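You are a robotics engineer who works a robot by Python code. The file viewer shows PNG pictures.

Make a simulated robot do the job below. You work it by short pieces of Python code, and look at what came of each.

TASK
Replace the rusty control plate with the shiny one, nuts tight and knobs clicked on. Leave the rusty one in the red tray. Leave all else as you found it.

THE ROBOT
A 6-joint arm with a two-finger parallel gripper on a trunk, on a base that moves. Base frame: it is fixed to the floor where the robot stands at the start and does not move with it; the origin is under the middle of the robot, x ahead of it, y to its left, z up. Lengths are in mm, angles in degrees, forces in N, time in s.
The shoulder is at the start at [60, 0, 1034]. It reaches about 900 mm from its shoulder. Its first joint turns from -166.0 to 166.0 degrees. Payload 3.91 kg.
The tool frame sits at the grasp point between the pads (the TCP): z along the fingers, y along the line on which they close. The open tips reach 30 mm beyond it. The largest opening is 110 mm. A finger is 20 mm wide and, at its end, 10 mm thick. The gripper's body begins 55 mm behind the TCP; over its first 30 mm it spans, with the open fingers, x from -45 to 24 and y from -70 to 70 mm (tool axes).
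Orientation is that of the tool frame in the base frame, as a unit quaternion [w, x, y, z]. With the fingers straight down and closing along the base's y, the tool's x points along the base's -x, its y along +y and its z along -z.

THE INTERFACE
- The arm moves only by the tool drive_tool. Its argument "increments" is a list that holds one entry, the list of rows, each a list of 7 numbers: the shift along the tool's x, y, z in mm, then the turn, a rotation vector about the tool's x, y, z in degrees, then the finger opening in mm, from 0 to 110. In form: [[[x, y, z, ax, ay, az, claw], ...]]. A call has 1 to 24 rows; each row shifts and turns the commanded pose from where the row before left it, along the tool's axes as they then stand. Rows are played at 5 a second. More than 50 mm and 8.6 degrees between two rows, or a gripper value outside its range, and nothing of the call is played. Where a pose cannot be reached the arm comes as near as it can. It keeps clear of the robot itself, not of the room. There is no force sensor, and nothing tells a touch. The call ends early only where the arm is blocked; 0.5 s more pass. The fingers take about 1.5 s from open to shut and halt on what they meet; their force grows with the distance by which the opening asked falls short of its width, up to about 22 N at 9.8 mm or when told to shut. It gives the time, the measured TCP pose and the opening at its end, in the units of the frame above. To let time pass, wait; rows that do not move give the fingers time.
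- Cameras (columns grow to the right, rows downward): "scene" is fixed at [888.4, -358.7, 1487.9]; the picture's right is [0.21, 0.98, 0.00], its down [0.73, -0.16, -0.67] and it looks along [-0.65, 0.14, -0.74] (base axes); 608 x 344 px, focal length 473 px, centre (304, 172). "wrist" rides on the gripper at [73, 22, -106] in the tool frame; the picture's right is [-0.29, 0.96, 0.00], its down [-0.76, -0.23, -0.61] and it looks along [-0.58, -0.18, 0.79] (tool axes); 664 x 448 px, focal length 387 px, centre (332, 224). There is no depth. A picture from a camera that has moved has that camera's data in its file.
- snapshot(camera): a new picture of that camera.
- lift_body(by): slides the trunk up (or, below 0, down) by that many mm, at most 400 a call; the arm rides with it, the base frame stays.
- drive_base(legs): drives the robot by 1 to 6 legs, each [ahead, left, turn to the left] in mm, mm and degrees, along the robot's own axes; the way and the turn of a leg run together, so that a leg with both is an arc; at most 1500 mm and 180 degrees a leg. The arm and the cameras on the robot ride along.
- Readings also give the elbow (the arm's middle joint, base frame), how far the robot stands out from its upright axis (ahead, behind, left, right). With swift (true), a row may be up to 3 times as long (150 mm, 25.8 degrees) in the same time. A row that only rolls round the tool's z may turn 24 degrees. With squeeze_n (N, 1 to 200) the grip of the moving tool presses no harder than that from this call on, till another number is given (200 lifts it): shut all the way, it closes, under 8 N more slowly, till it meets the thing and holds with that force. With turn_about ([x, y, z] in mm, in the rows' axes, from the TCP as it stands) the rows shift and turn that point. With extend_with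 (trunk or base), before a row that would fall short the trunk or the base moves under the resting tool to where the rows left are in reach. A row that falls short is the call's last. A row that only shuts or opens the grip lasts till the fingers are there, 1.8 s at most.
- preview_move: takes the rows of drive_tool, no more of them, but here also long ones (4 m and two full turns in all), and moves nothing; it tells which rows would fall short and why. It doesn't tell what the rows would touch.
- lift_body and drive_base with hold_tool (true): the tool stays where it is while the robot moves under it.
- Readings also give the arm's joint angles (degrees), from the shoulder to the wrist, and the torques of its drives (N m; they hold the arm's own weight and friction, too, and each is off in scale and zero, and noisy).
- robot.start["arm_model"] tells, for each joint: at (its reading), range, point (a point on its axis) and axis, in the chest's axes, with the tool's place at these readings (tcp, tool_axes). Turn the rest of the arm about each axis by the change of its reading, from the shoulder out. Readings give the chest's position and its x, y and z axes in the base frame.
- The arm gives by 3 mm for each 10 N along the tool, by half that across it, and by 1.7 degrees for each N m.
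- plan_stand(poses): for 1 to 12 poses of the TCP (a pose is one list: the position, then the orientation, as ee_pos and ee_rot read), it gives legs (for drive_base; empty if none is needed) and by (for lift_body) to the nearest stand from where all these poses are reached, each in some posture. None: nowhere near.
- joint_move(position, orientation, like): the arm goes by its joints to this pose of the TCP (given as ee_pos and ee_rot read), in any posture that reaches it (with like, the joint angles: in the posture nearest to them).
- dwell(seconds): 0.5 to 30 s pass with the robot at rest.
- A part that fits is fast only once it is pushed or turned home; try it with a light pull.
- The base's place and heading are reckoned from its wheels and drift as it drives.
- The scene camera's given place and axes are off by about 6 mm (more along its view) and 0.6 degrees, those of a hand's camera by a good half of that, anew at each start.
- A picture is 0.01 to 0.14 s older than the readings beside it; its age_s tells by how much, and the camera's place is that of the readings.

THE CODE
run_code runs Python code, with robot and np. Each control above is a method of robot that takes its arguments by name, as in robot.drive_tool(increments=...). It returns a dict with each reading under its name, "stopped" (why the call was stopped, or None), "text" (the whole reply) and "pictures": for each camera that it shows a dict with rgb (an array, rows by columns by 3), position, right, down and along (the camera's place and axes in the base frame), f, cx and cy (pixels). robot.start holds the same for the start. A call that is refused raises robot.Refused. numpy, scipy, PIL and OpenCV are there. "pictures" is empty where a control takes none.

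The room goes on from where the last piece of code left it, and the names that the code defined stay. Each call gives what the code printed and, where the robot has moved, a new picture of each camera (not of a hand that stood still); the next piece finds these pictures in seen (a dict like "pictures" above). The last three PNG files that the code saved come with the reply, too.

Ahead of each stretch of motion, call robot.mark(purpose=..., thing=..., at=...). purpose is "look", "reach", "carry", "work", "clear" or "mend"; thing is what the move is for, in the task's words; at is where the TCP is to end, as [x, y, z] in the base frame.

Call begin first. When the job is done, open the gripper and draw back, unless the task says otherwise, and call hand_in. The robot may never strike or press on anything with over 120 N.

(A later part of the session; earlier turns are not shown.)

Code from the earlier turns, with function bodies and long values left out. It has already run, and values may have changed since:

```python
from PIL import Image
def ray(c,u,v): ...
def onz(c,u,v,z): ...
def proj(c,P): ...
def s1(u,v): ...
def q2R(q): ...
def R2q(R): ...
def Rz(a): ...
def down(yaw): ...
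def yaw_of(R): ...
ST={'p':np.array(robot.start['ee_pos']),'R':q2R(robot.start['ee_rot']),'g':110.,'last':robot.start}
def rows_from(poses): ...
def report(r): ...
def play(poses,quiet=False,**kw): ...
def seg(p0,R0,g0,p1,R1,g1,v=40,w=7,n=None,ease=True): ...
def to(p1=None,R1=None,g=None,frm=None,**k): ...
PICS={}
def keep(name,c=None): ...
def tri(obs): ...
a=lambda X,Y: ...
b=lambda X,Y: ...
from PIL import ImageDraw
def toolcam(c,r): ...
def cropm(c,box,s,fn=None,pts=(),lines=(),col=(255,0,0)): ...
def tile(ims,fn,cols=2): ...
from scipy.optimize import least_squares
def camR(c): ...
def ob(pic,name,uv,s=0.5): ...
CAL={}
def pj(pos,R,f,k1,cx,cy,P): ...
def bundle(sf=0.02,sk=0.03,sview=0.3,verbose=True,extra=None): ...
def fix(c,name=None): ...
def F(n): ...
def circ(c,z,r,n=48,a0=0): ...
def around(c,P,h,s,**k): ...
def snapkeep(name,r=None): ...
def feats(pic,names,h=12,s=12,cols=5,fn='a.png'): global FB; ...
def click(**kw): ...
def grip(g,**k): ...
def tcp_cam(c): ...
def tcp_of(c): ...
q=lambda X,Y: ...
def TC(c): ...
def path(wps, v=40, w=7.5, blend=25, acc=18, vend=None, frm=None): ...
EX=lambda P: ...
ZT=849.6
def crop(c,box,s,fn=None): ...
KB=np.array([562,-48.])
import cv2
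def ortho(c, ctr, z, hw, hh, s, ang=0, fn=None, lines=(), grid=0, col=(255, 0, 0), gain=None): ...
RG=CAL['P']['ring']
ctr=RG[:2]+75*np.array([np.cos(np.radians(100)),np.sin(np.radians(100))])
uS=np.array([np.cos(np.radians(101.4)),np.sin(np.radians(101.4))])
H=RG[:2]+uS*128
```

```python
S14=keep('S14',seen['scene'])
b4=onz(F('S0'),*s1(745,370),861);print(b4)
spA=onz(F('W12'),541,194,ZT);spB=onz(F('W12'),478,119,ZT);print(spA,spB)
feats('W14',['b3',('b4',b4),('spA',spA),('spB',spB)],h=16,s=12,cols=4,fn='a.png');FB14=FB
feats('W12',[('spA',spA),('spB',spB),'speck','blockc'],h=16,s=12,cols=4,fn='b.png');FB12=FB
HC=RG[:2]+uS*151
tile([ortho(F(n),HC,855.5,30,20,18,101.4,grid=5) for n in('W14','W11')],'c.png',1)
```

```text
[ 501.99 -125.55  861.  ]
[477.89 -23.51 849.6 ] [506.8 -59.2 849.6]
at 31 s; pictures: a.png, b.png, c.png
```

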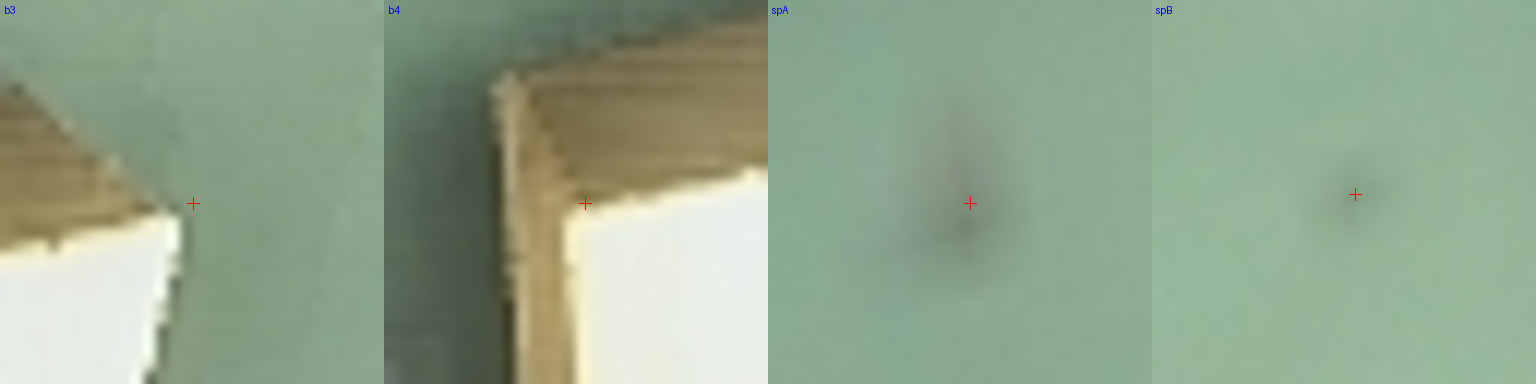

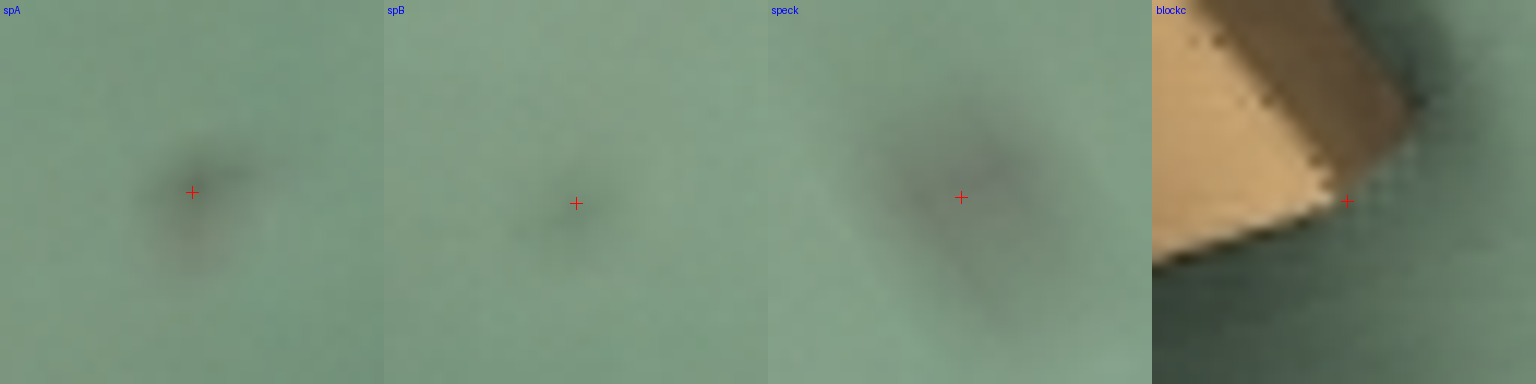

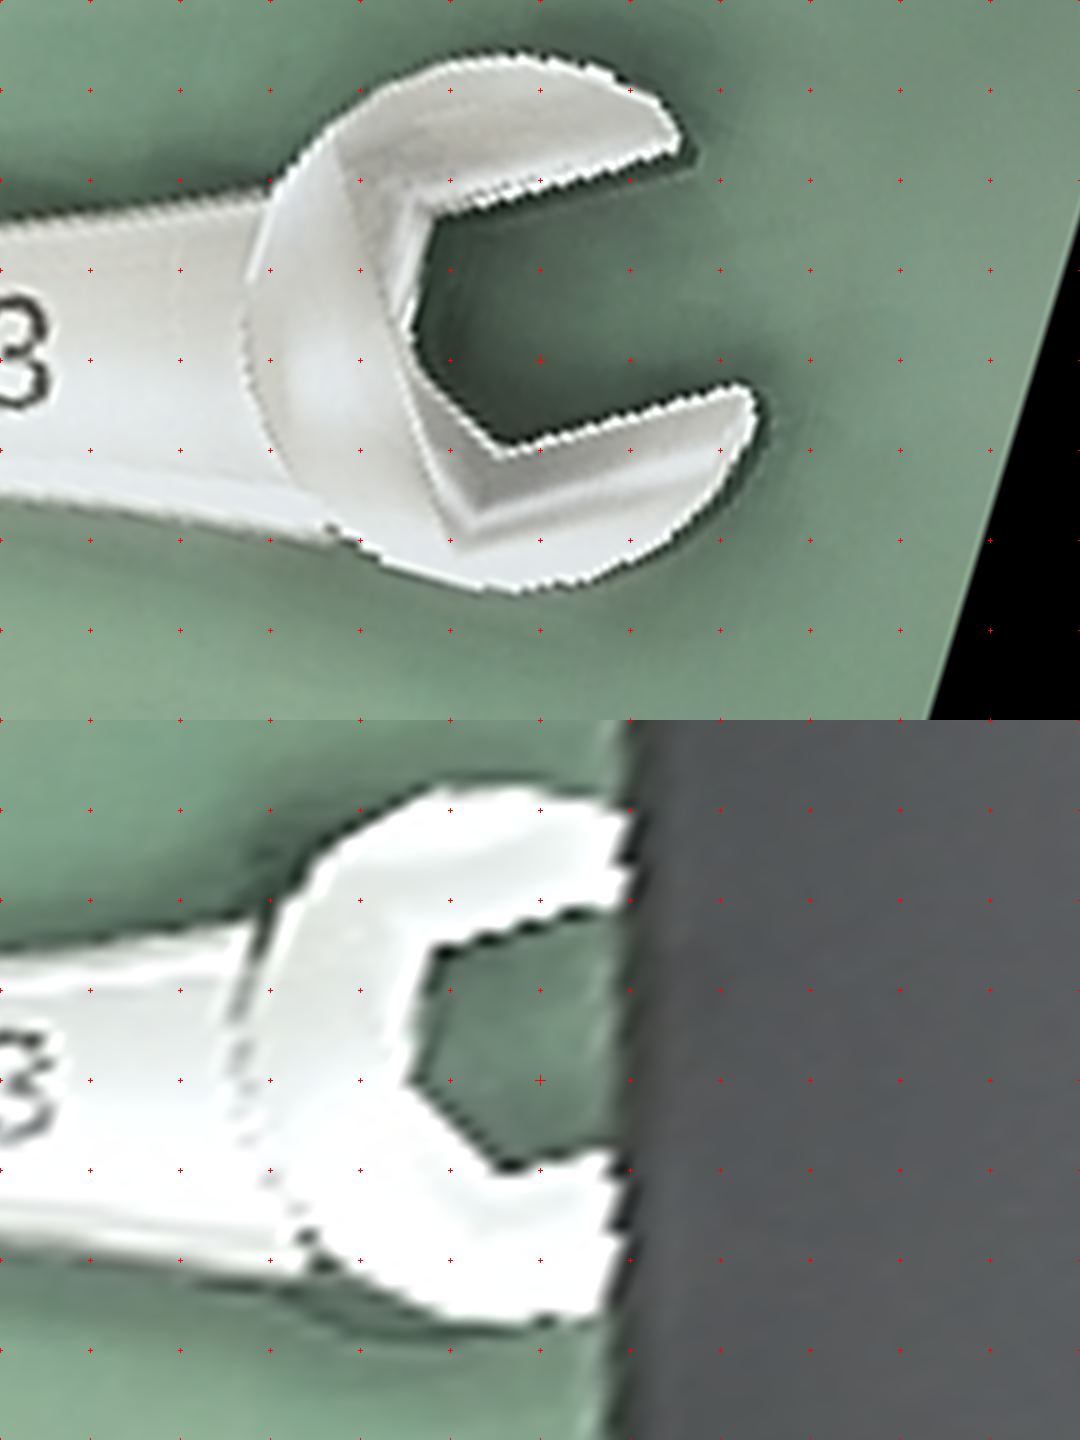

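```python
FB=FB14;click(b3=(181,213),b4=(565,216),spA=(963,225),spB=(1352,198));ob('S0','b4',s1(745,370))
FB=FB12;click(spA=(197,185),spB=(572,210),speck=(968,205),blockc=(1338,203))
EX=lambda P:[(P['speck'][2]-849.6)/0.8,(P['sp2'][2]-P['speck'][2])/0.2,(P['spA'][2]-P['speck'][2])/0.2,(P['spB'][2]-P['speck'][2])/0.2,(P['h1'][2]-P['h2'][2])/0.2,(P['b1'][2]-P['b2'][2])/.3,(P['b3'][2]-P['b2'][2])/.3,(P['b4'][2]-P['b2'][2])/.3,(P['sh1'][2]-P['sh2'][2])/.3,(P['sh1'][2]-P['shH1'][2])/.3]
bundle(sf=1e-5,sk=1e-5,sview=0.5,extra=EX)
G=HC-uS*50
ortho(F('W14'),G,855.5,65,20,12,101.4,grid=5,fn='a.png')
robot.mark(purpose='reach',thing='spanner',at=[*G,880.6])
r=play(path([([G[0]+0.5,G[1]+0.5,905],down(-78.5),30),([G[0]+0.5,G[1]+0.5,879.6],down(-78.5),30)],blend=14,v=25,vend=3))
snapkeep('W15')
ortho(F('W15'),G,855.5,65,20,12,101.4,grid=5,fn='b.png')
```

```text
fing 50 -1 -1 [-0.15  0.62]
  fing 34 1 1 [-0.06  0.77]
  fing 18 1 1 [ 0.92 -0.07]
cost 40.525285522654066 n 121
mount [-5.09 -0.68  5.09 -0.27 -0.08  0.09] sd [0.34 0.29 0.63 0.09 0.11 0.08]
scene [-4.22 -0.4   3.29  0.21  0.23 -0.15]
k*100 [ 0.  0. -0.  0.] sd [0. 0. 0. 0.] fing [-0.26  0.93 -0.38] [0.08 0.12 0.56]
W1 [-0.02  0.18 -0.2   0.03  0.03 -0.01]
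W11 [-0.47  0.24  0.25  0.01  0.04  0.03]
W12 [ 0.01 -0.08 -0.14 -0.   -0.   -0.  ]
W14 [ 0.13  0.13  0.02  0.   -0.01  0.02]
W2 [-0.17  0.53 -0.26  0.02  0.02  0.  ]
W3 [ 0.15 -0.35  0.86  0.02 -0.05 -0.02]
W5 [ 0.23 -0.56 -0.08 -0.04 -0.03  0.  ]
W8 [ 0.16 -0.08 -0.39  0.01  0.   -0.  ]
b1 [ 535.16 -312.24  861.08] [0.48 0.53 0.78]
b2 [ 613.42 -297.72  861.05] [0.4  0.37 0.72]
b3 [ 580.05 -111.24  861.08] [0.31 0.37 0.69]
b4 [ 501.39 -125.9   861.04] [0.42 0.53 0.75]
blk1 [ 674.18 -180.72  855.29] [0.72 0.7  1.27]
blockc [653.53 -62.43 854.36] [0.55 0.52 0.88]
h1 [ 568.98 -276.98  903.27] [0.29 0.32 0.89]
h2 [ 545.75 -147.    903.27] [0.31 0.45 0.9 ]
ring [ 453.62 -186.19  858.6 ] [0.55 0.56 1.24]
screw1 [ 570.93 -289.01  862.93] [0.33 0.39 1.65]
sh1 [ 704.29 -181.65  871.65] [0.56 0.46 0.85]
sh2 [681.19 -51.52 871.64] [0.53 0.66 0.85]
shH1 [ 699.07 -152.08  871.66] [0.56 0.51 0.87]
sp2 [ 468.22 -207.86  849.44] [0.38 0.41 0.63]
spA [477.81 -23.97 849.46] [0.4  0.41 0.62]
spB [506.91 -59.17 849.43] [0.35 0.37 0.61]
speck [ 621.34 -100.89  849.44] [0.37 0.36 0.6 ]
t 32.8 pos [434.6 -88.4 881. ] err [ 0.4  -1.83  1.4 ] rerr [-0.18  0.15  0.11] yaw -78.4 w 30.0 stop None
   q [13.2, 33.9, 0.0, 103.1, -0.2, 43.1, 65.4] tau [-0.87, -13.42, -0.17, -4.49, -0.04, -0.06, 0.01]
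W15 cam tcp [434.63 -88.6  880.56] -cmd [ 0.43 -2.03  0.96] rot [-0.19  0.24  0.1 ]
at 33 s; pictures: scene, wrist, a.png, b.png
```

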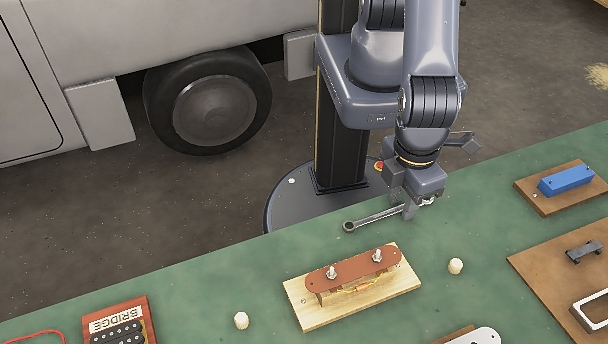

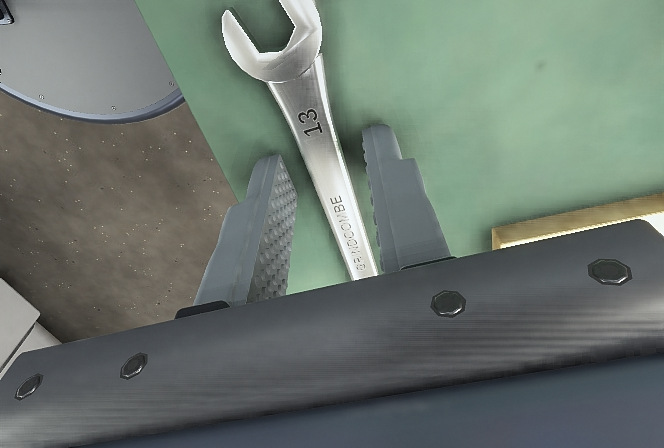

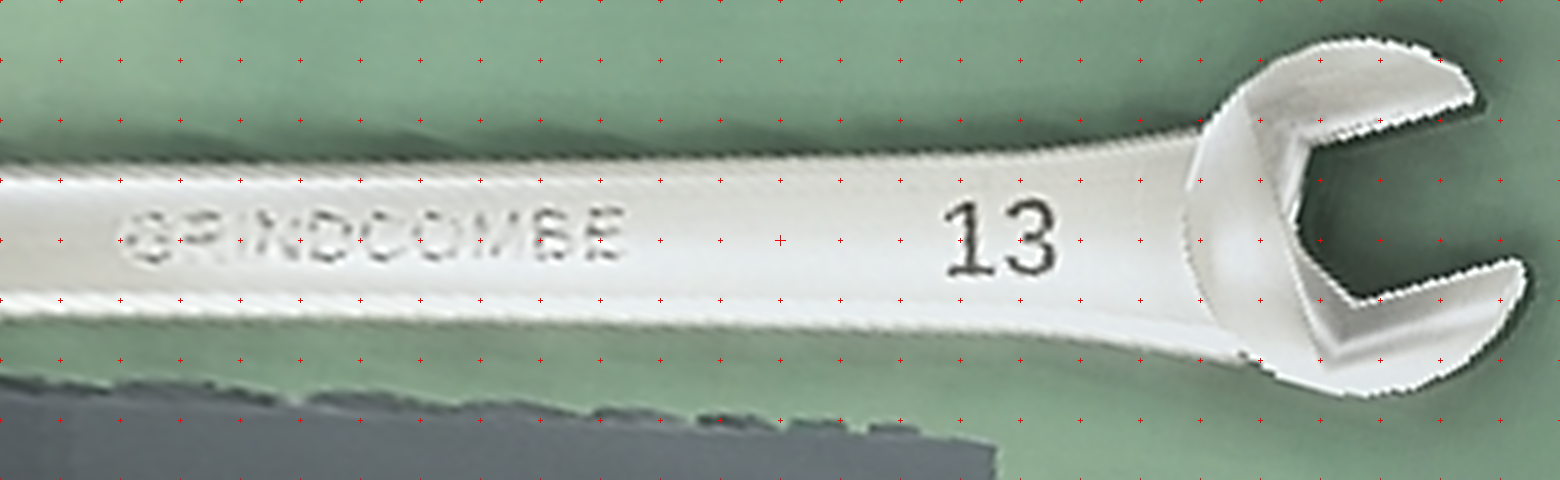

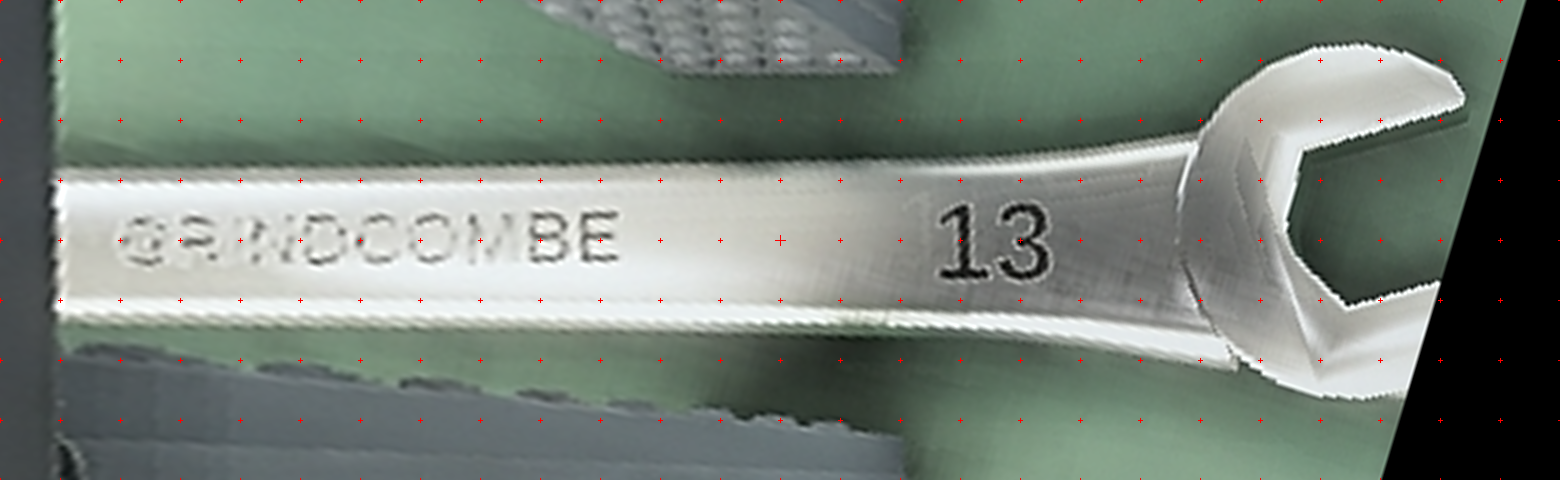

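```python
r=grip(0);snapkeep('W16');GSP=(ST['p'].copy(),ST['R'])
K1=np.array([563.68,-247.4]);K2=np.array([551.03,-176.55]);ZP=903.3;ZT=849.5
def tortho(n,ctr,z,hw,hh,s,**k):
    # top view in the tool frame: picture right = tool x, picture up = tool -y
    T=TC(PICS[n]);Fm=np.diag([1,-1,-1.]);d=dict(T)
    for key in('position','right','down','along'): d[key]=Fm@T[key]
    return ortho(d,np.array([ctr[0],-ctr[1]]),-z,hw,hh,s,**k)
tortho('W16',(40,0),25.3,25,18,24,grid=5,fn='a.png')
```

```text
t 33.5 pos [436.2 -87.3 880.1] err [ 2.   -0.73  0.5 ] rerr [-0.18  0.15  0.11] yaw -78.4 w 13.6 stop None
   q [13.1, 33.8, 0.0, 103.2, -0.3, 43.2, 65.5] tau [-0.44, -13.36, -0.66, -4.24, -0.05, -0.02, -0.06]
W16 cam tcp [434.83 -87.05 880.47] -cmd [ 0.63 -0.48  0.87] rot [-0.17  0.19  0.08]
at 34 s; pictures: scene, wrist, a.png
```

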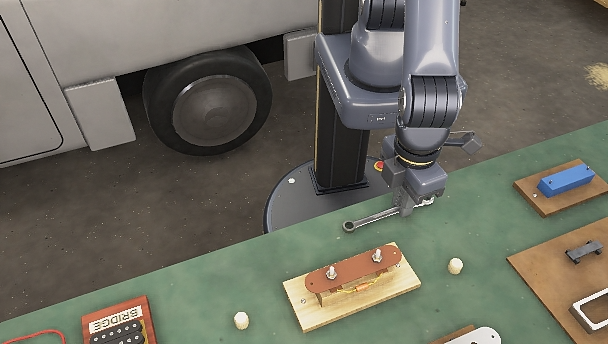

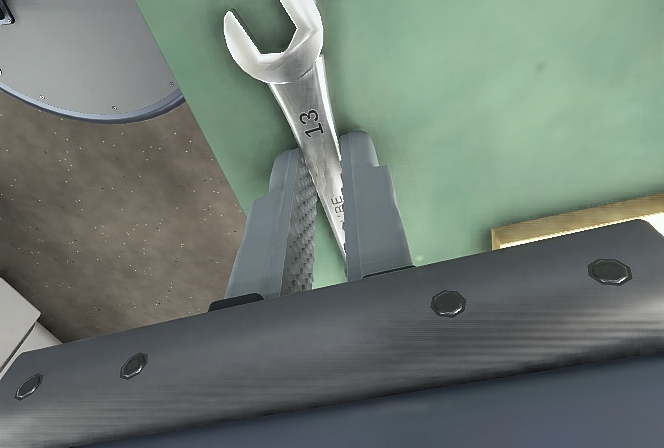

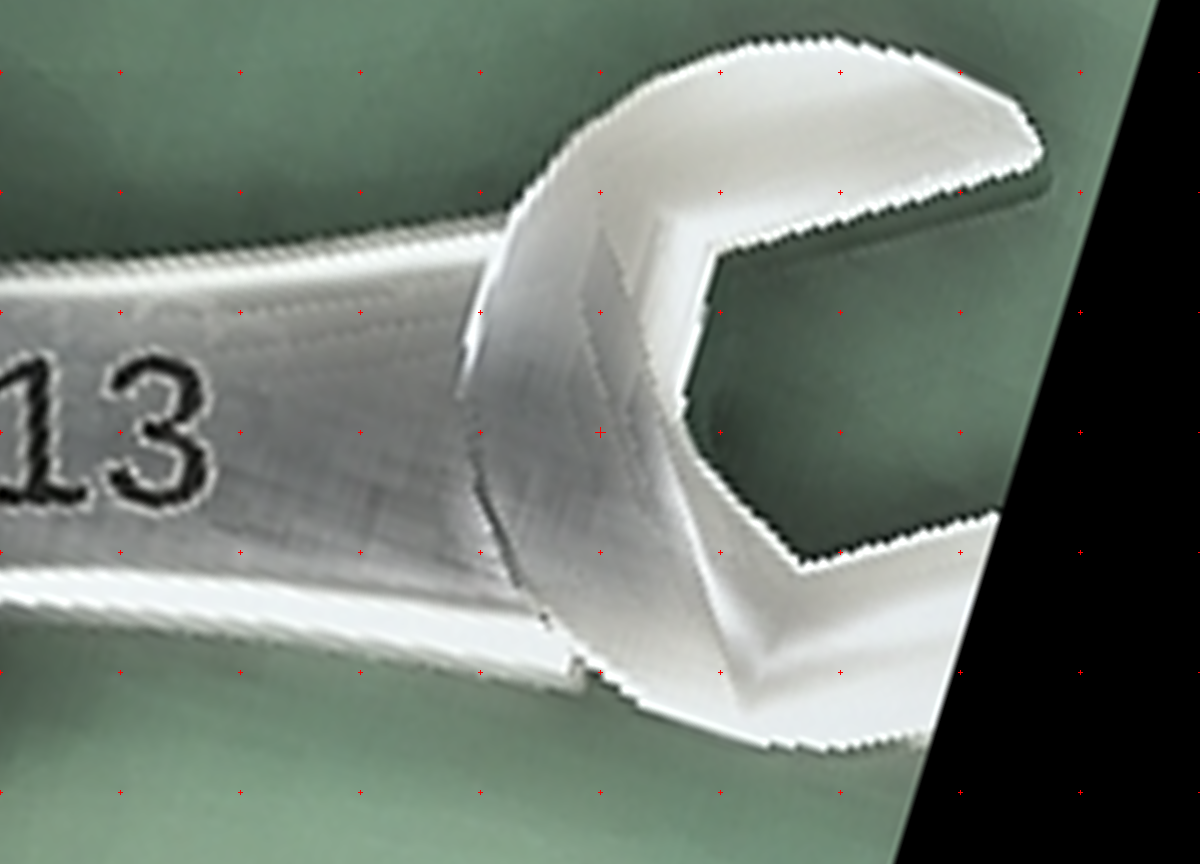

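```python
JAW=np.array([50.4,-2.0,0]);JA=15.2
def uv(a): return np.array([np.cos(np.radians(a)),np.sin(np.radians(a))])
def sp_pose(K,ang,back,z,off=(0,0)):
    R=down(ang-JA-180);p=np.r_[np.array(K)-back*uv(ang)+off,z]-R.apply(JAW);return p,R
P1,R1=sp_pose(K1,130.1,17,936.5,off=(-0.3,0.9))
robot.mark(purpose='carry',thing='spanner to the first nut',at=list(P1))
r=play(path([([ST['p'][0],ST['p'][1],975],None,None),([P1[0],P1[1],975],R1,None),(P1,R1,None)],blend=[35,25],vend=5,acc=12))
snapkeep('W17')
c=F('W17')
def hexa(K,z,a,r=7.5): return circ(K,z,r,6,a)
def plate(z,C=None,ang=100.1,hw=16.7,hl=76):
    C=(K1+K2)/2 if C is None else C;o=[]
    for s in(1,-1):
        for t in np.linspace(-90,90,19): o.append((*(C+s*(hl-hw)*uv(ang)+s*hw*uv(ang+t)),z))
    return o+o[:1]
ortho(c,K1,ZP,45,30,16,130.1,fn='a.png',grid=5,lines=[hexa(K1,0,10),plate(0),circ(CAL['P']['h1'],0,2.4)])
tortho('W17',(40,0),25.3,25,18,24,grid=5,fn='b.png')
```

```text
t 37.0 pos [ 597.6 -307.3  937.4] err [ 0.24 -2.92  0.9 ] rerr [ 0.1  -0.06  0.1 ] yaw -65.0 w 13.6 stop None
   q [29.8, 59.0, 0.0, 44.0, 0.2, 77.1, 35.2] tau [-0.81, -22.71, -0.7, -6.88, -0.05, -0.07, -0.05]
W17 cam tcp [ 597.   -306.64  937.15] -cmd [-0.36 -2.26  0.65] rot [ 0.17 -0.08  0.08]
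at 37 s; pictures: scene, wrist, a.png, b.png
```

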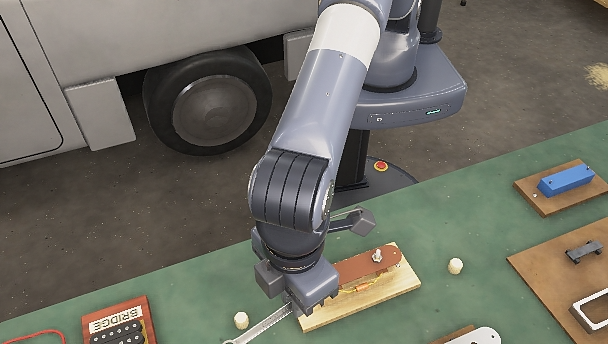

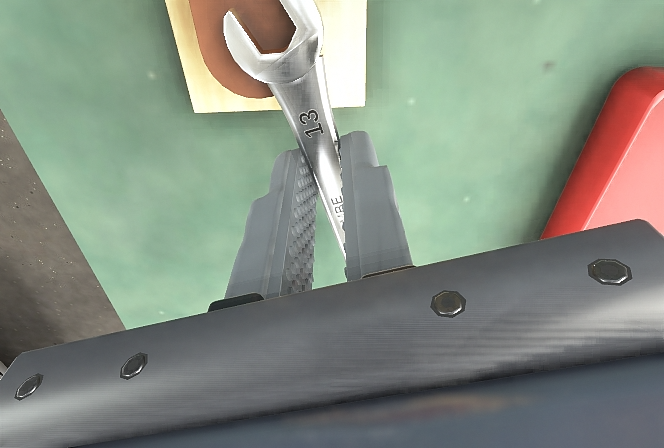

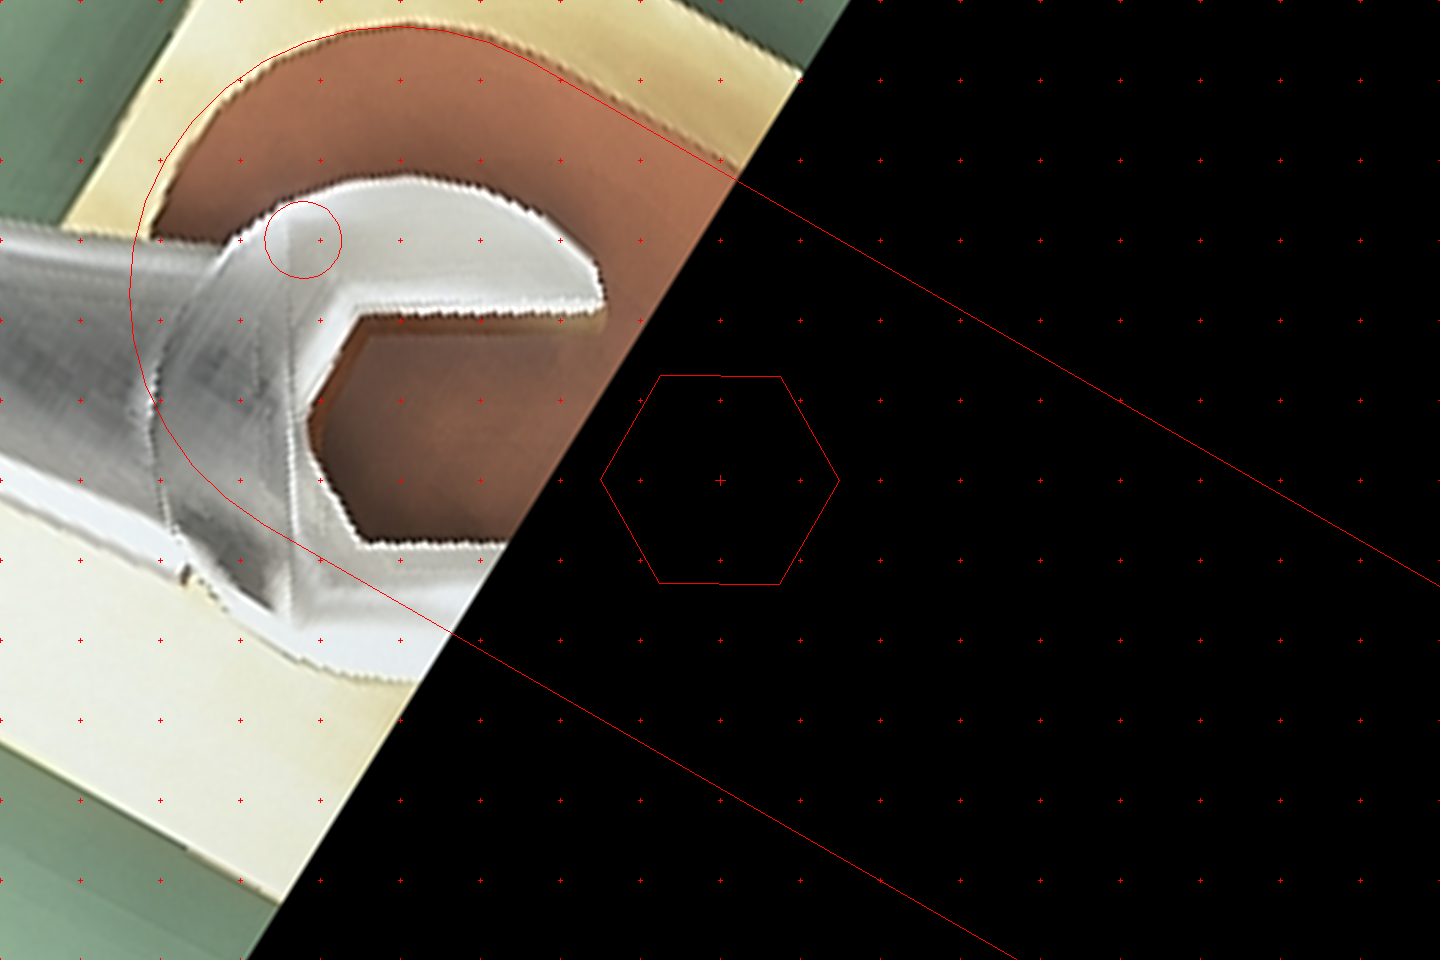

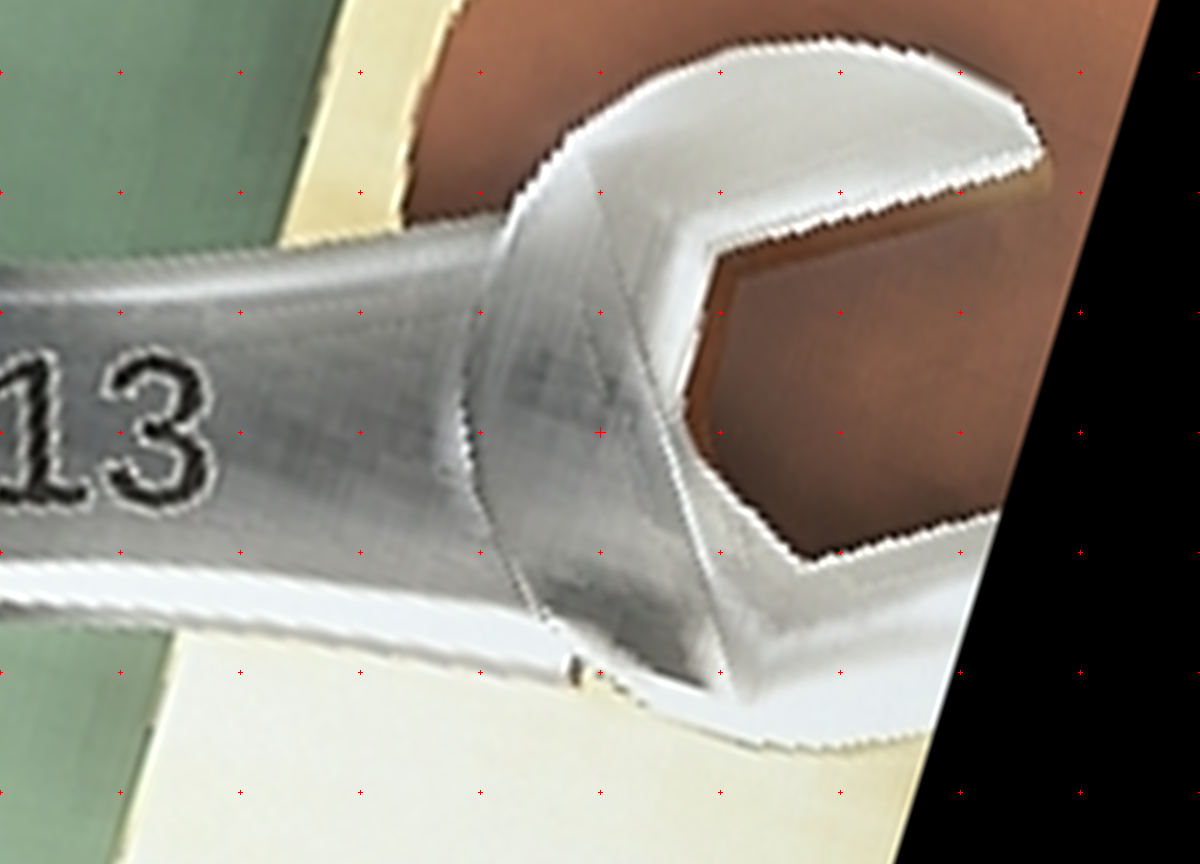

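```python
from scipy.ndimage import map_coordinates
def projv(c,P):
    q=np.array(P,float)-c['position'];z=q@c['along']
    return np.stack([c['cx']+c['f']*(q@c['right'])/z,c['cy']+c['f']*(q@c['down'])/z],-1)
def sample(c,P):
    U=projv(c,P);ok=(U[...,0]>1)&(U[...,0]<c['rgb'].shape[1]-1)&(U[...,1]>1)&(U[...,1]<c['rgb'].shape[0]-1)
    im=c['rgb'].astype(float)
    return np.stack([map_coordinates(im[...,k],[U[...,1]-.5,U[...,0]-.5],order=1,mode='nearest') for k in range(3)],-1),ok
def outline(C,ang,hw,hl):
    pts=[];nr=[];ty=[]
    for s in(1,-1):
        for t in np.linspace(-87,87,40): pts.append(C+s*(hl-hw)*uv(ang)+s*hw*uv(ang+t));nr.append(s*uv(ang+t))
        for x in np.linspace(-(hl-hw),hl-hw,60): pts.append(C+x*uv(ang)+s*hw*uv(ang+90));nr.append(s*uv(ang+90))
    return np.array(pts),np.array(nr)
def plate_edges(c,C,ang,hw,hl,z,inside,rng=2.5):
    pts,nr=outline(C,ang,hw,hl);ts=np.linspace(-rng,rng,51);out=[]
    for p_,n_ in zip(pts,nr):
        P=np.c_[p_+ts[:,None]*n_,np.full(len(ts),z)];col,ok=sample(c,P)
        if not ok.all() or not inside(col[:6].mean(0)): continue
        g=np.linalg.norm(col[4:]-col[:-4],axis=1);ref=np.linalg.norm(col-col[:6].mean(0),axis=1)
        i0=np.argmax(ref>22)
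        if ref.max()<35 or i0<6: continue
        j=slice(max(0,i0-4),min(len(g),i0+4));i=j.start+np.argmax(g[j])
        out.append((*(p_+ts[i+2]*n_),*n_,ts[i+2]))
    return np.array(out)
rusty=lambda k:k[0]>k[1]*1.22 and k[0]>k[2]*1.4 and k[0]>90
def sdist(Q,C,ang,hw,hl):
    d=Q-C;x=d@uv(ang);y=d@uv(ang+90);return np.hypot(np.maximum(np.abs(x)-(hl-hw),0),y)-hw
PC=(K1+K2)/2
for n in('W1','W2','W3','W5','W8','W11','W17','S14'):
    E=plate_edges(F(n),PC,100.1,16.9,75.3,ZP,rusty)
    f=lambda x:np.r_[sdist(E[:,:2],PC+x[0]*uv(100.1)+x[1]*uv(190.1),100.1+x[2],x[3],x[4]),0.3*(x[4]-75.3),0.3*x[2],0.01*(x[3]-16.9)]
    s=least_squares(f,[0,0,0,16.9,75.3],loss='soft_l1',f_scale=0.15);print(n,len(E),s.x,np.median(np.abs(s.fun)))
tile([ortho(F('W5'),K1,908.3,12,12,30,130.1,grid=5,lines=[hexa(K1,0,10.1)]),ortho(F('W11'),K2,908.3,12,12,30,130.1,grid=5,lines=[hexa(K2,0,10.1)])],'b.png')
feats('W17',['b1','b2'],h=16,s=12,cols=4,fn='a.png')
```

```text
W1 158 [ 0.04 -0.16 -0.01 16.83 74.91] 0.11267595870286584
W2 195 [ 0.13  0.09 -0.02 16.97 75.33] 0.12373271088909732
W3 96 [ 0.08 -0.14 -0.15 16.84 75.3 ] 0.12900473698571702
W5 94 [ 0.13  0.07  0.03 16.96 75.3 ] 0.16670075505794912
W8 107 [-0.02 -0.19  0.17 16.92 75.3 ] 0.08150552592103821
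W11 60 [37.38 -0.15  0.   16.89 75.3 ] 0.13219313141776112
W17 30 [ 0.11  0.69  0.25 16.94 75.3 ] 0.0672757940999702
S14 185 [ 0.04 -0.04 -0.17 16.74 74.49] 0.3106536334977541
at 37 s; pictures: b.png, a.png
```

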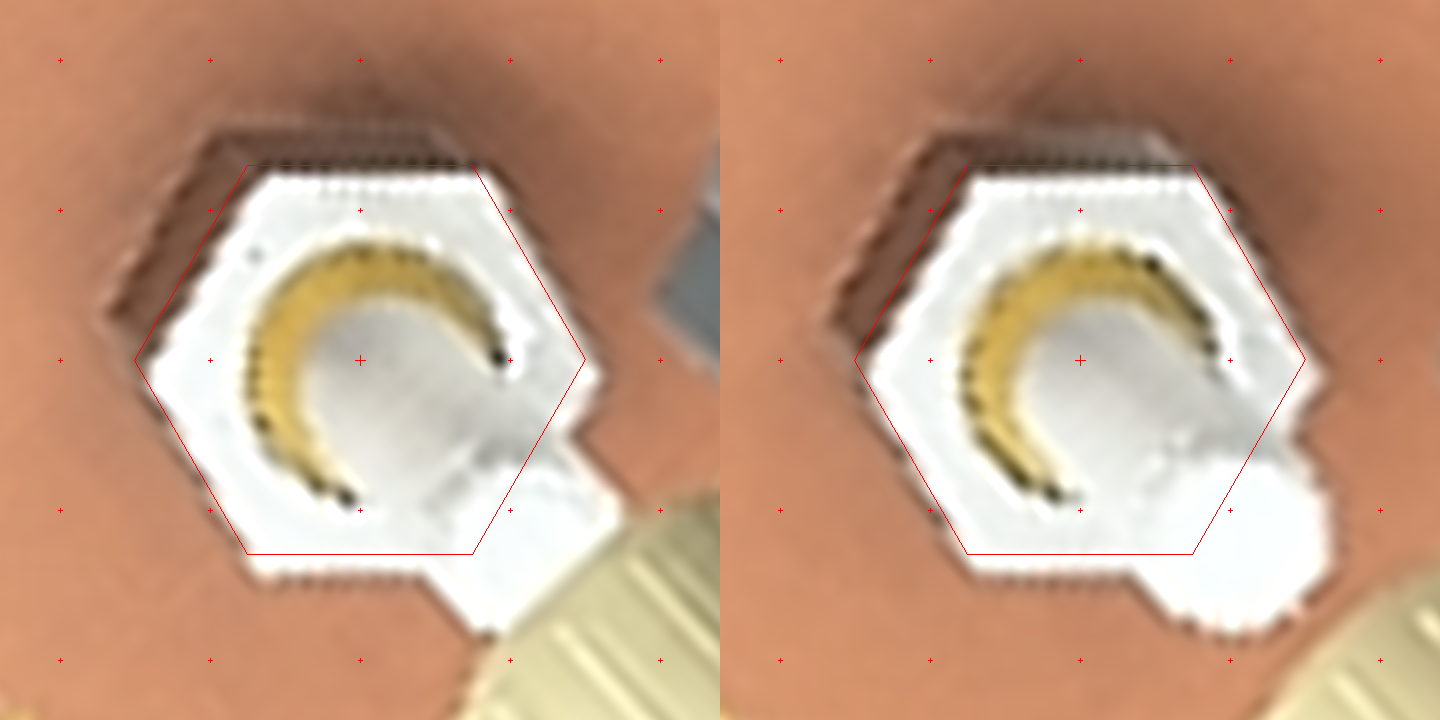

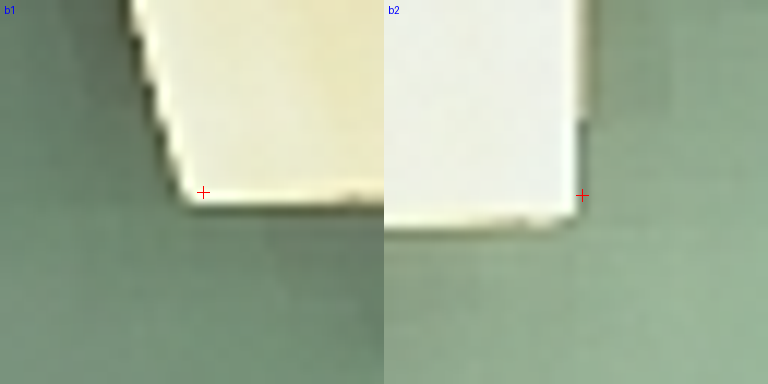

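```python
HW,HL=16.9,75.3
def locate(n,inside=rusty,z=None,verbose=True):
    c=F(n);E=plate_edges(c,PC,100.1,HW,HL,z or ZP,inside)
    f=lambda x:np.r_[sdist(E[:,:2],PC+x,100.1,HW,HL),0.15*x]
    s=least_squares(f,[0,0],loss='soft_l1',f_scale=0.15)
    if verbose: print(n,'edges',len(E),'shift',s.x,'res',np.median(np.abs(s.fun)))
    for k in('position','tp'): c[k]=c[k]-np.r_[s.x,0]
    return c
def jawerr(c,K,ang):
    j=c['tp']+c['tR'].apply(JAW);d=j[:2]-K;print('jaw along %.2f side %.2f z %.1f ang %.1f'%(d@uv(ang),d@uv(ang+90),c['tp'][2],(yaw_of(c['tR'])+180+JA)%360));return d
c=locate('W17');d=jawerr(c,K1,130.1)
want=-14.6*uv(130.1)
robot.mark(purpose='work',thing='first nut',at=list(sp_pose(K1,130.1,0,935)[0]))
r=play(to(ST['p']+np.r_[want-d,-2.0],n=3))
snapkeep('W18');c=locate('W18');d=jawerr(c,K1,130.1)
ortho(c,K1,909.7,35,22,20,130.1,fn='a.png',grid=5,lines=[hexa(K1,0,10)])
```

```text
W17 edges 30 shift [-0.49  0.03] res 0.07159616950279712
jaw along -17.94 side 1.10 z 937.1 ang 130.2
t 37.8 pos [ 594.5 -303.   936.4] err [-1.55 -1.88  1.9 ] rerr [ 0.1  -0.06  0.01] yaw -65.1 w 13.6 stop None
   q [29.5, 58.5, 0.0, 45.1, 0.1, 76.3, 35.5] tau [-0.94, -22.2, -0.5, -6.7, 0.01, 0.04, -0.08]
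W18 cam tcp [ 594.2  -303.27  935.52] -cmd [-1.85 -2.16  1.02] rot [ 0.07 -0.05  0.  ]
W18 edges 32 shift [-1.89 -0.06] res 0.08294126318816808
jaw along -14.41 side -0.13 z 935.5 ang 130.1
at 38 s; pictures: scene, wrist, a.png
```

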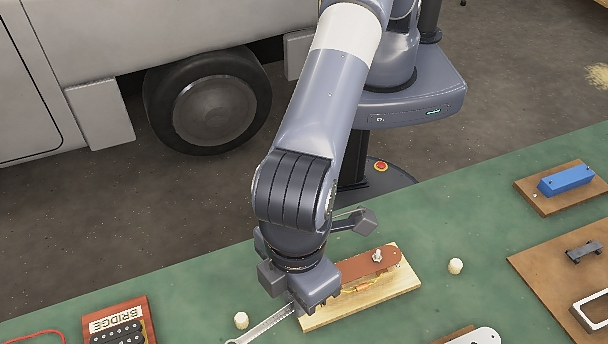

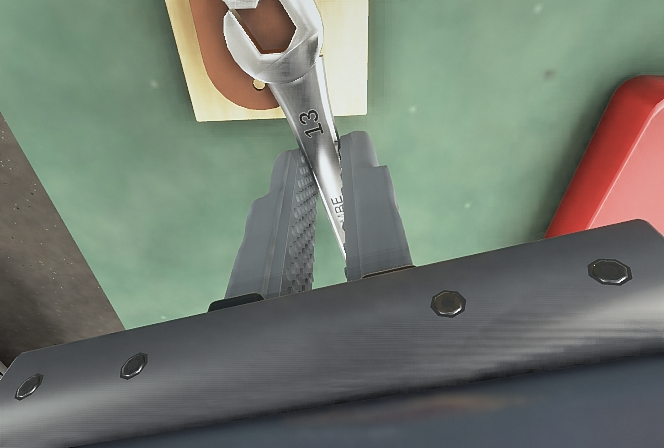

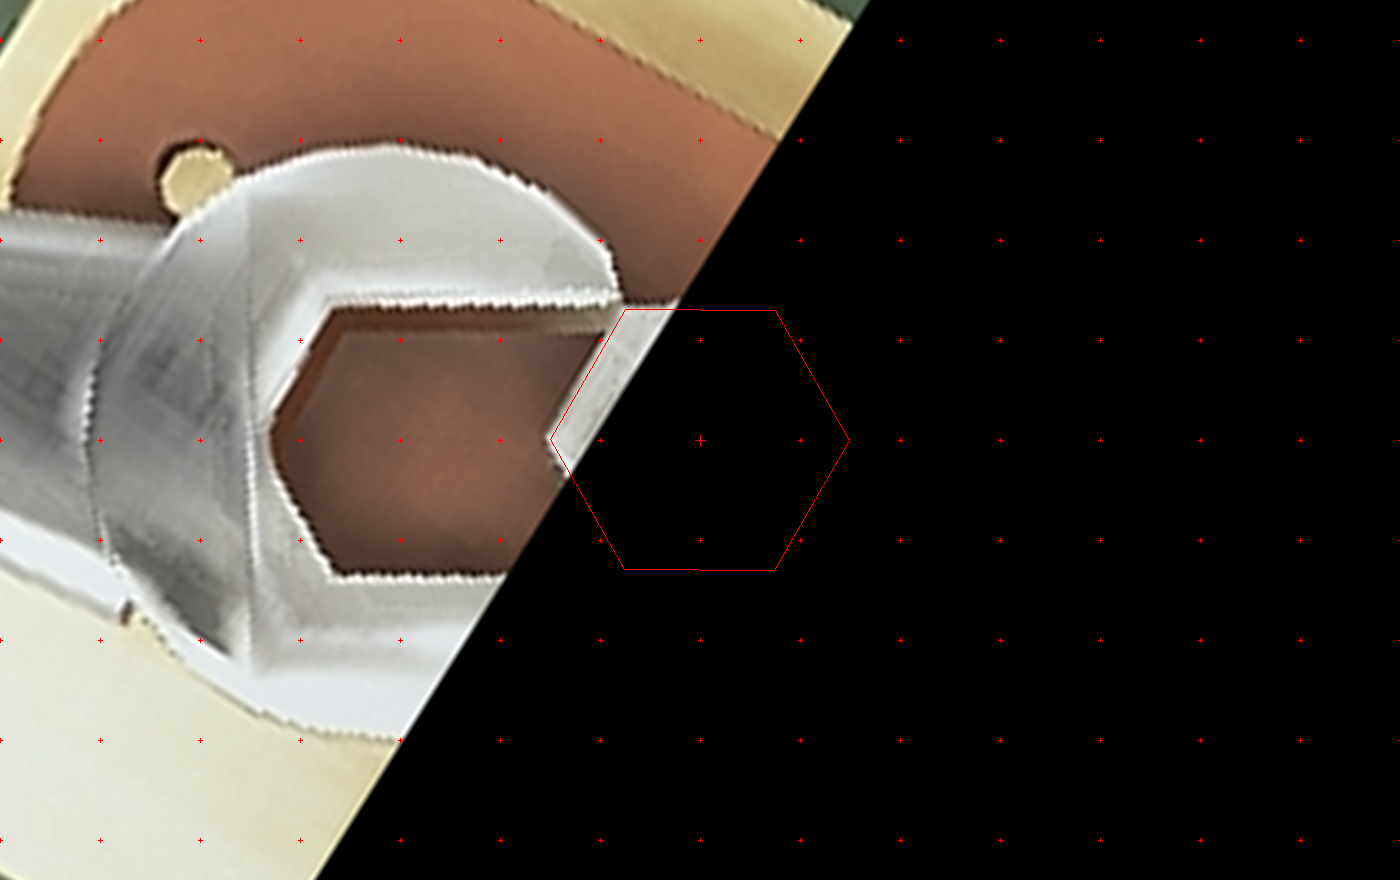

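```python
r=play(to(ST['p']+np.r_[14.2*uv(130.1)+0.05*uv(220.1),-0.2],n=6))
snapkeep('W19');c=locate('W19');d=jawerr(c,K1,130.1)
ortho(c,K1,909.7,35,22,20,130.1,fn='a.png',grid=5,lines=[hexa(K1,0,10)])
```

```text
t 39.3 pos [ 588.1 -292.6  935.7] err [ 1.23 -2.31  1.4 ] rerr [-0.12 -0.19 -0.15] yaw -65.2 w 13.6 stop None
   q [29.1, 56.2, 0.0, 49.5, 0.1, 74.1, 36.0] tau [-1.28, -21.94, -0.48, -6.16, 0.0, 0.36, -0.1]
W19 cam tcp [ 586.85 -293.09  935.34] -cmd [-0.01 -2.81  1.04] rot [-0.08 -0.19 -0.07]
W19 edges 32 shift [-0.65  0.08] res 0.07497144383726173
jaw along -1.21 side -0.08 z 935.3 ang 130.0
at 39 s; pictures: scene, wrist, a.png
```

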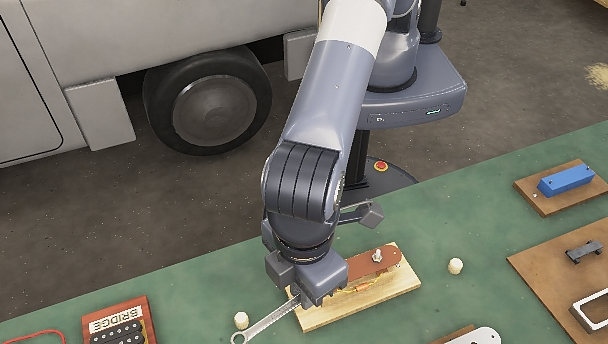

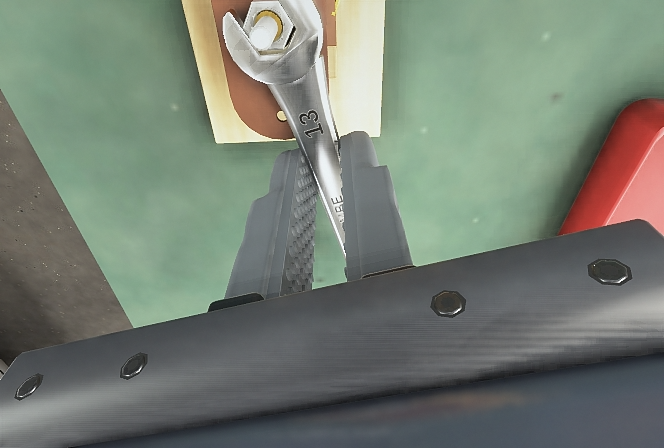

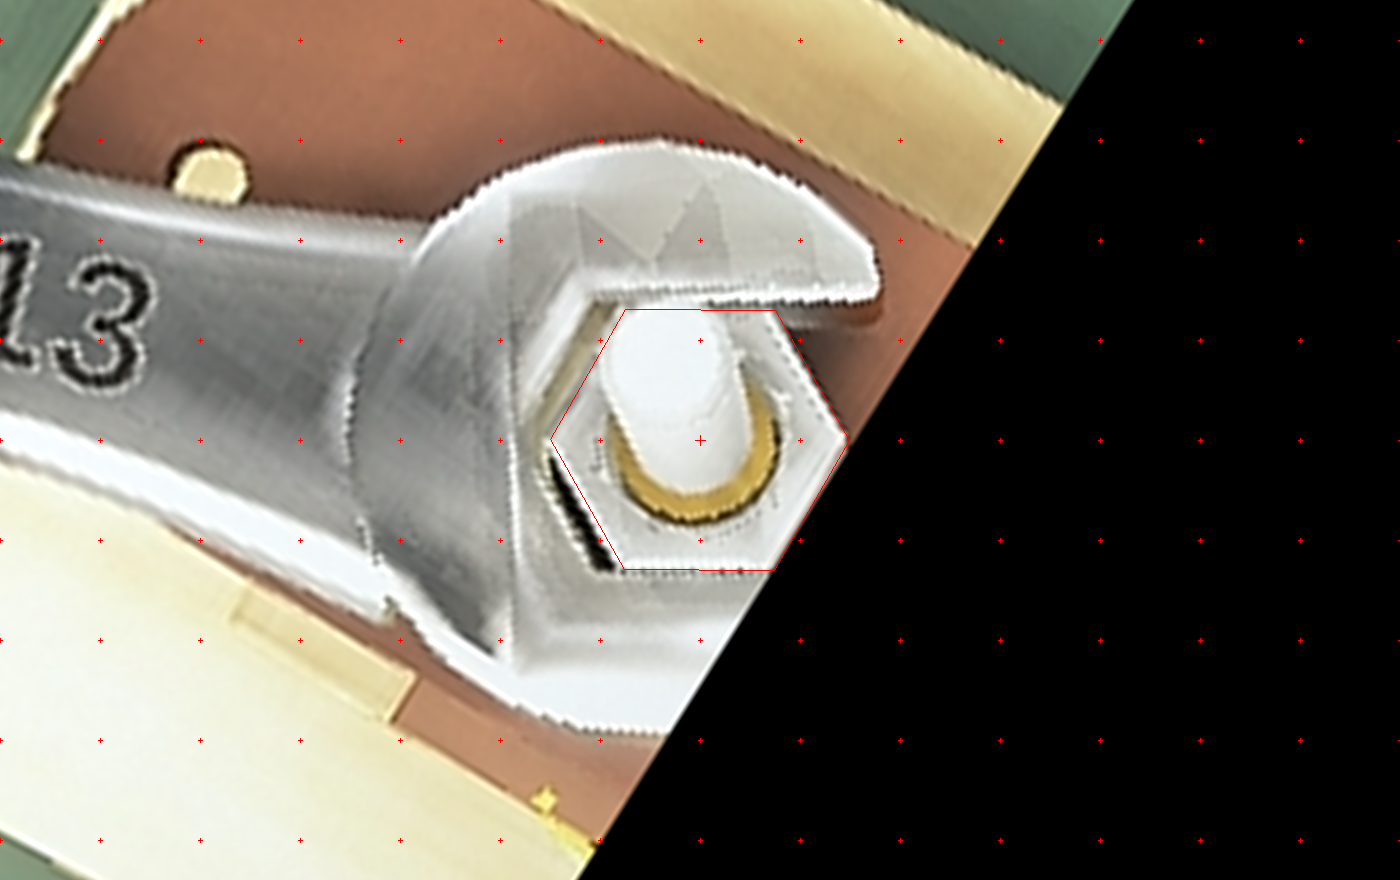

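```python
def arc(C,da,n,dz=0,dc=(0,0),ease=False,g=None):
    p0,R0=ST['p'],ST['R'];C=np.r_[C[:2],0];out=[]
    for i in range(1,n+1):
        t=i/n;s=3*t*t-2*t**3 if ease else t
        out.append((C+Rz(da*s).apply(p0-C)+np.r_[np.array(dc)*s,dz*s],Rz(da*s)*R0,ST['g'] if g is None else g))
    return out
e=c['tp']-ST['p'];print(e);CC=K1-e[:2]
def look(n,K,ang,fn='a.png',inside=rusty):
    snapkeep(n);c=locate(n,inside);jawerr(c,K,ang);print('true-cmd',c['tp']-ST['p'])
    return c,ortho(c,K,909.7,25,18,18,ang,fn=fn,grid=5,lines=[hexa(K,0,ang)])
r=play(arc(CC,8,4));c,im=look('W20',K1,138.1)
```

```text
[ 0.63 -2.89  1.04]
t 40.4 pos [ 593.8 -288.7  934.6] err [ 0.8  -2.18  0.3 ] rerr [-0.37 -0.19 -0.29] yaw -57.4 w 13.6 stop None
   q [28.4, 56.7, 0.0, 48.6, -0.2, 74.4, 29.0] tau [-1.03, -21.22, -0.6, -6.3, -0.04, 0.69, -0.14]
W20 cam tcp [ 593.35 -289.12  934.79] -cmd [ 0.35 -2.59  0.49] rot [-0.35 -0.17 -0.24]
W20 edges 39 shift [-0.01  0.43] res 0.08006516704310229
jaw along -1.13 side 0.05 z 934.8 ang 137.9
true-cmd [ 0.36 -3.02  0.49]
at 40 s; pictures: scene, wrist, a.png
```

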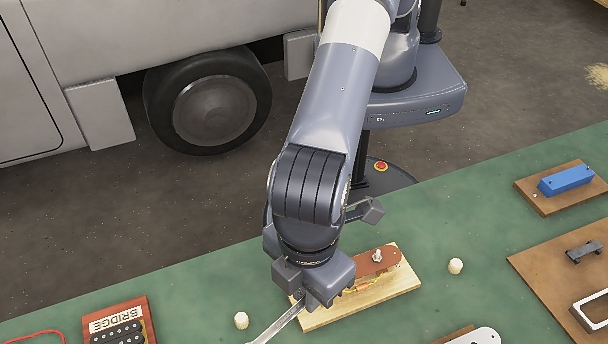

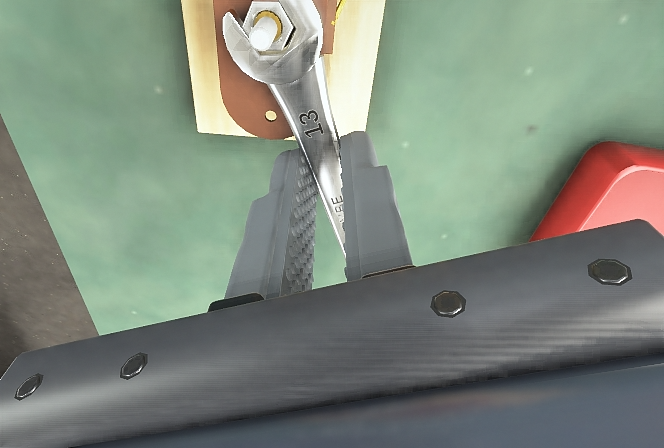

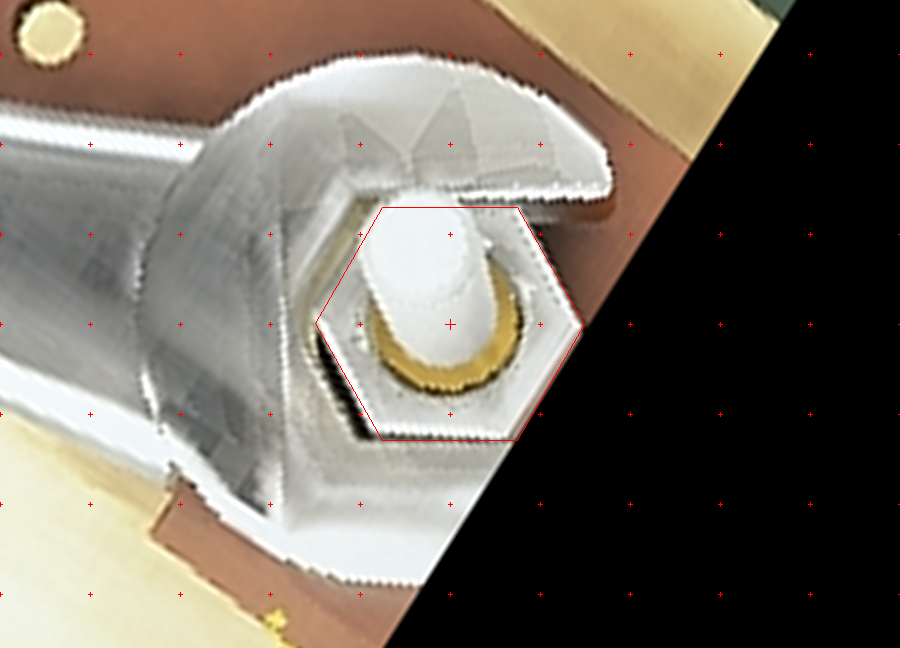

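```python
r=play(arc(CC,22,5,dz=0.2));c,im=look('W21',K1,160.1)
```

```text
t 41.7 pos [ 607.3 -275.   934.4] err [ 0.74 -2.76 -0.1 ] rerr [-0.29  0.21 -0.18] yaw -35.3 w 13.6 stop None
   q [26.6, 57.9, 0.0, 46.3, -0.3, 75.8, 8.8] tau [-0.69, -22.23, -0.28, -5.63, 0.11, 0.55, -0.09]
W21 cam tcp [ 606.94 -274.6   934.91] -cmd [ 0.38 -2.36  0.41] rot [-0.26  0.19 -0.16]
W21 edges 51 shift [-0.12  0.46] res 0.06806514958294585
jaw along -1.08 side -0.17 z 934.9 ang 159.9
true-cmd [ 0.5  -2.82  0.41]
at 42 s; pictures: scene, wrist, a.png
```

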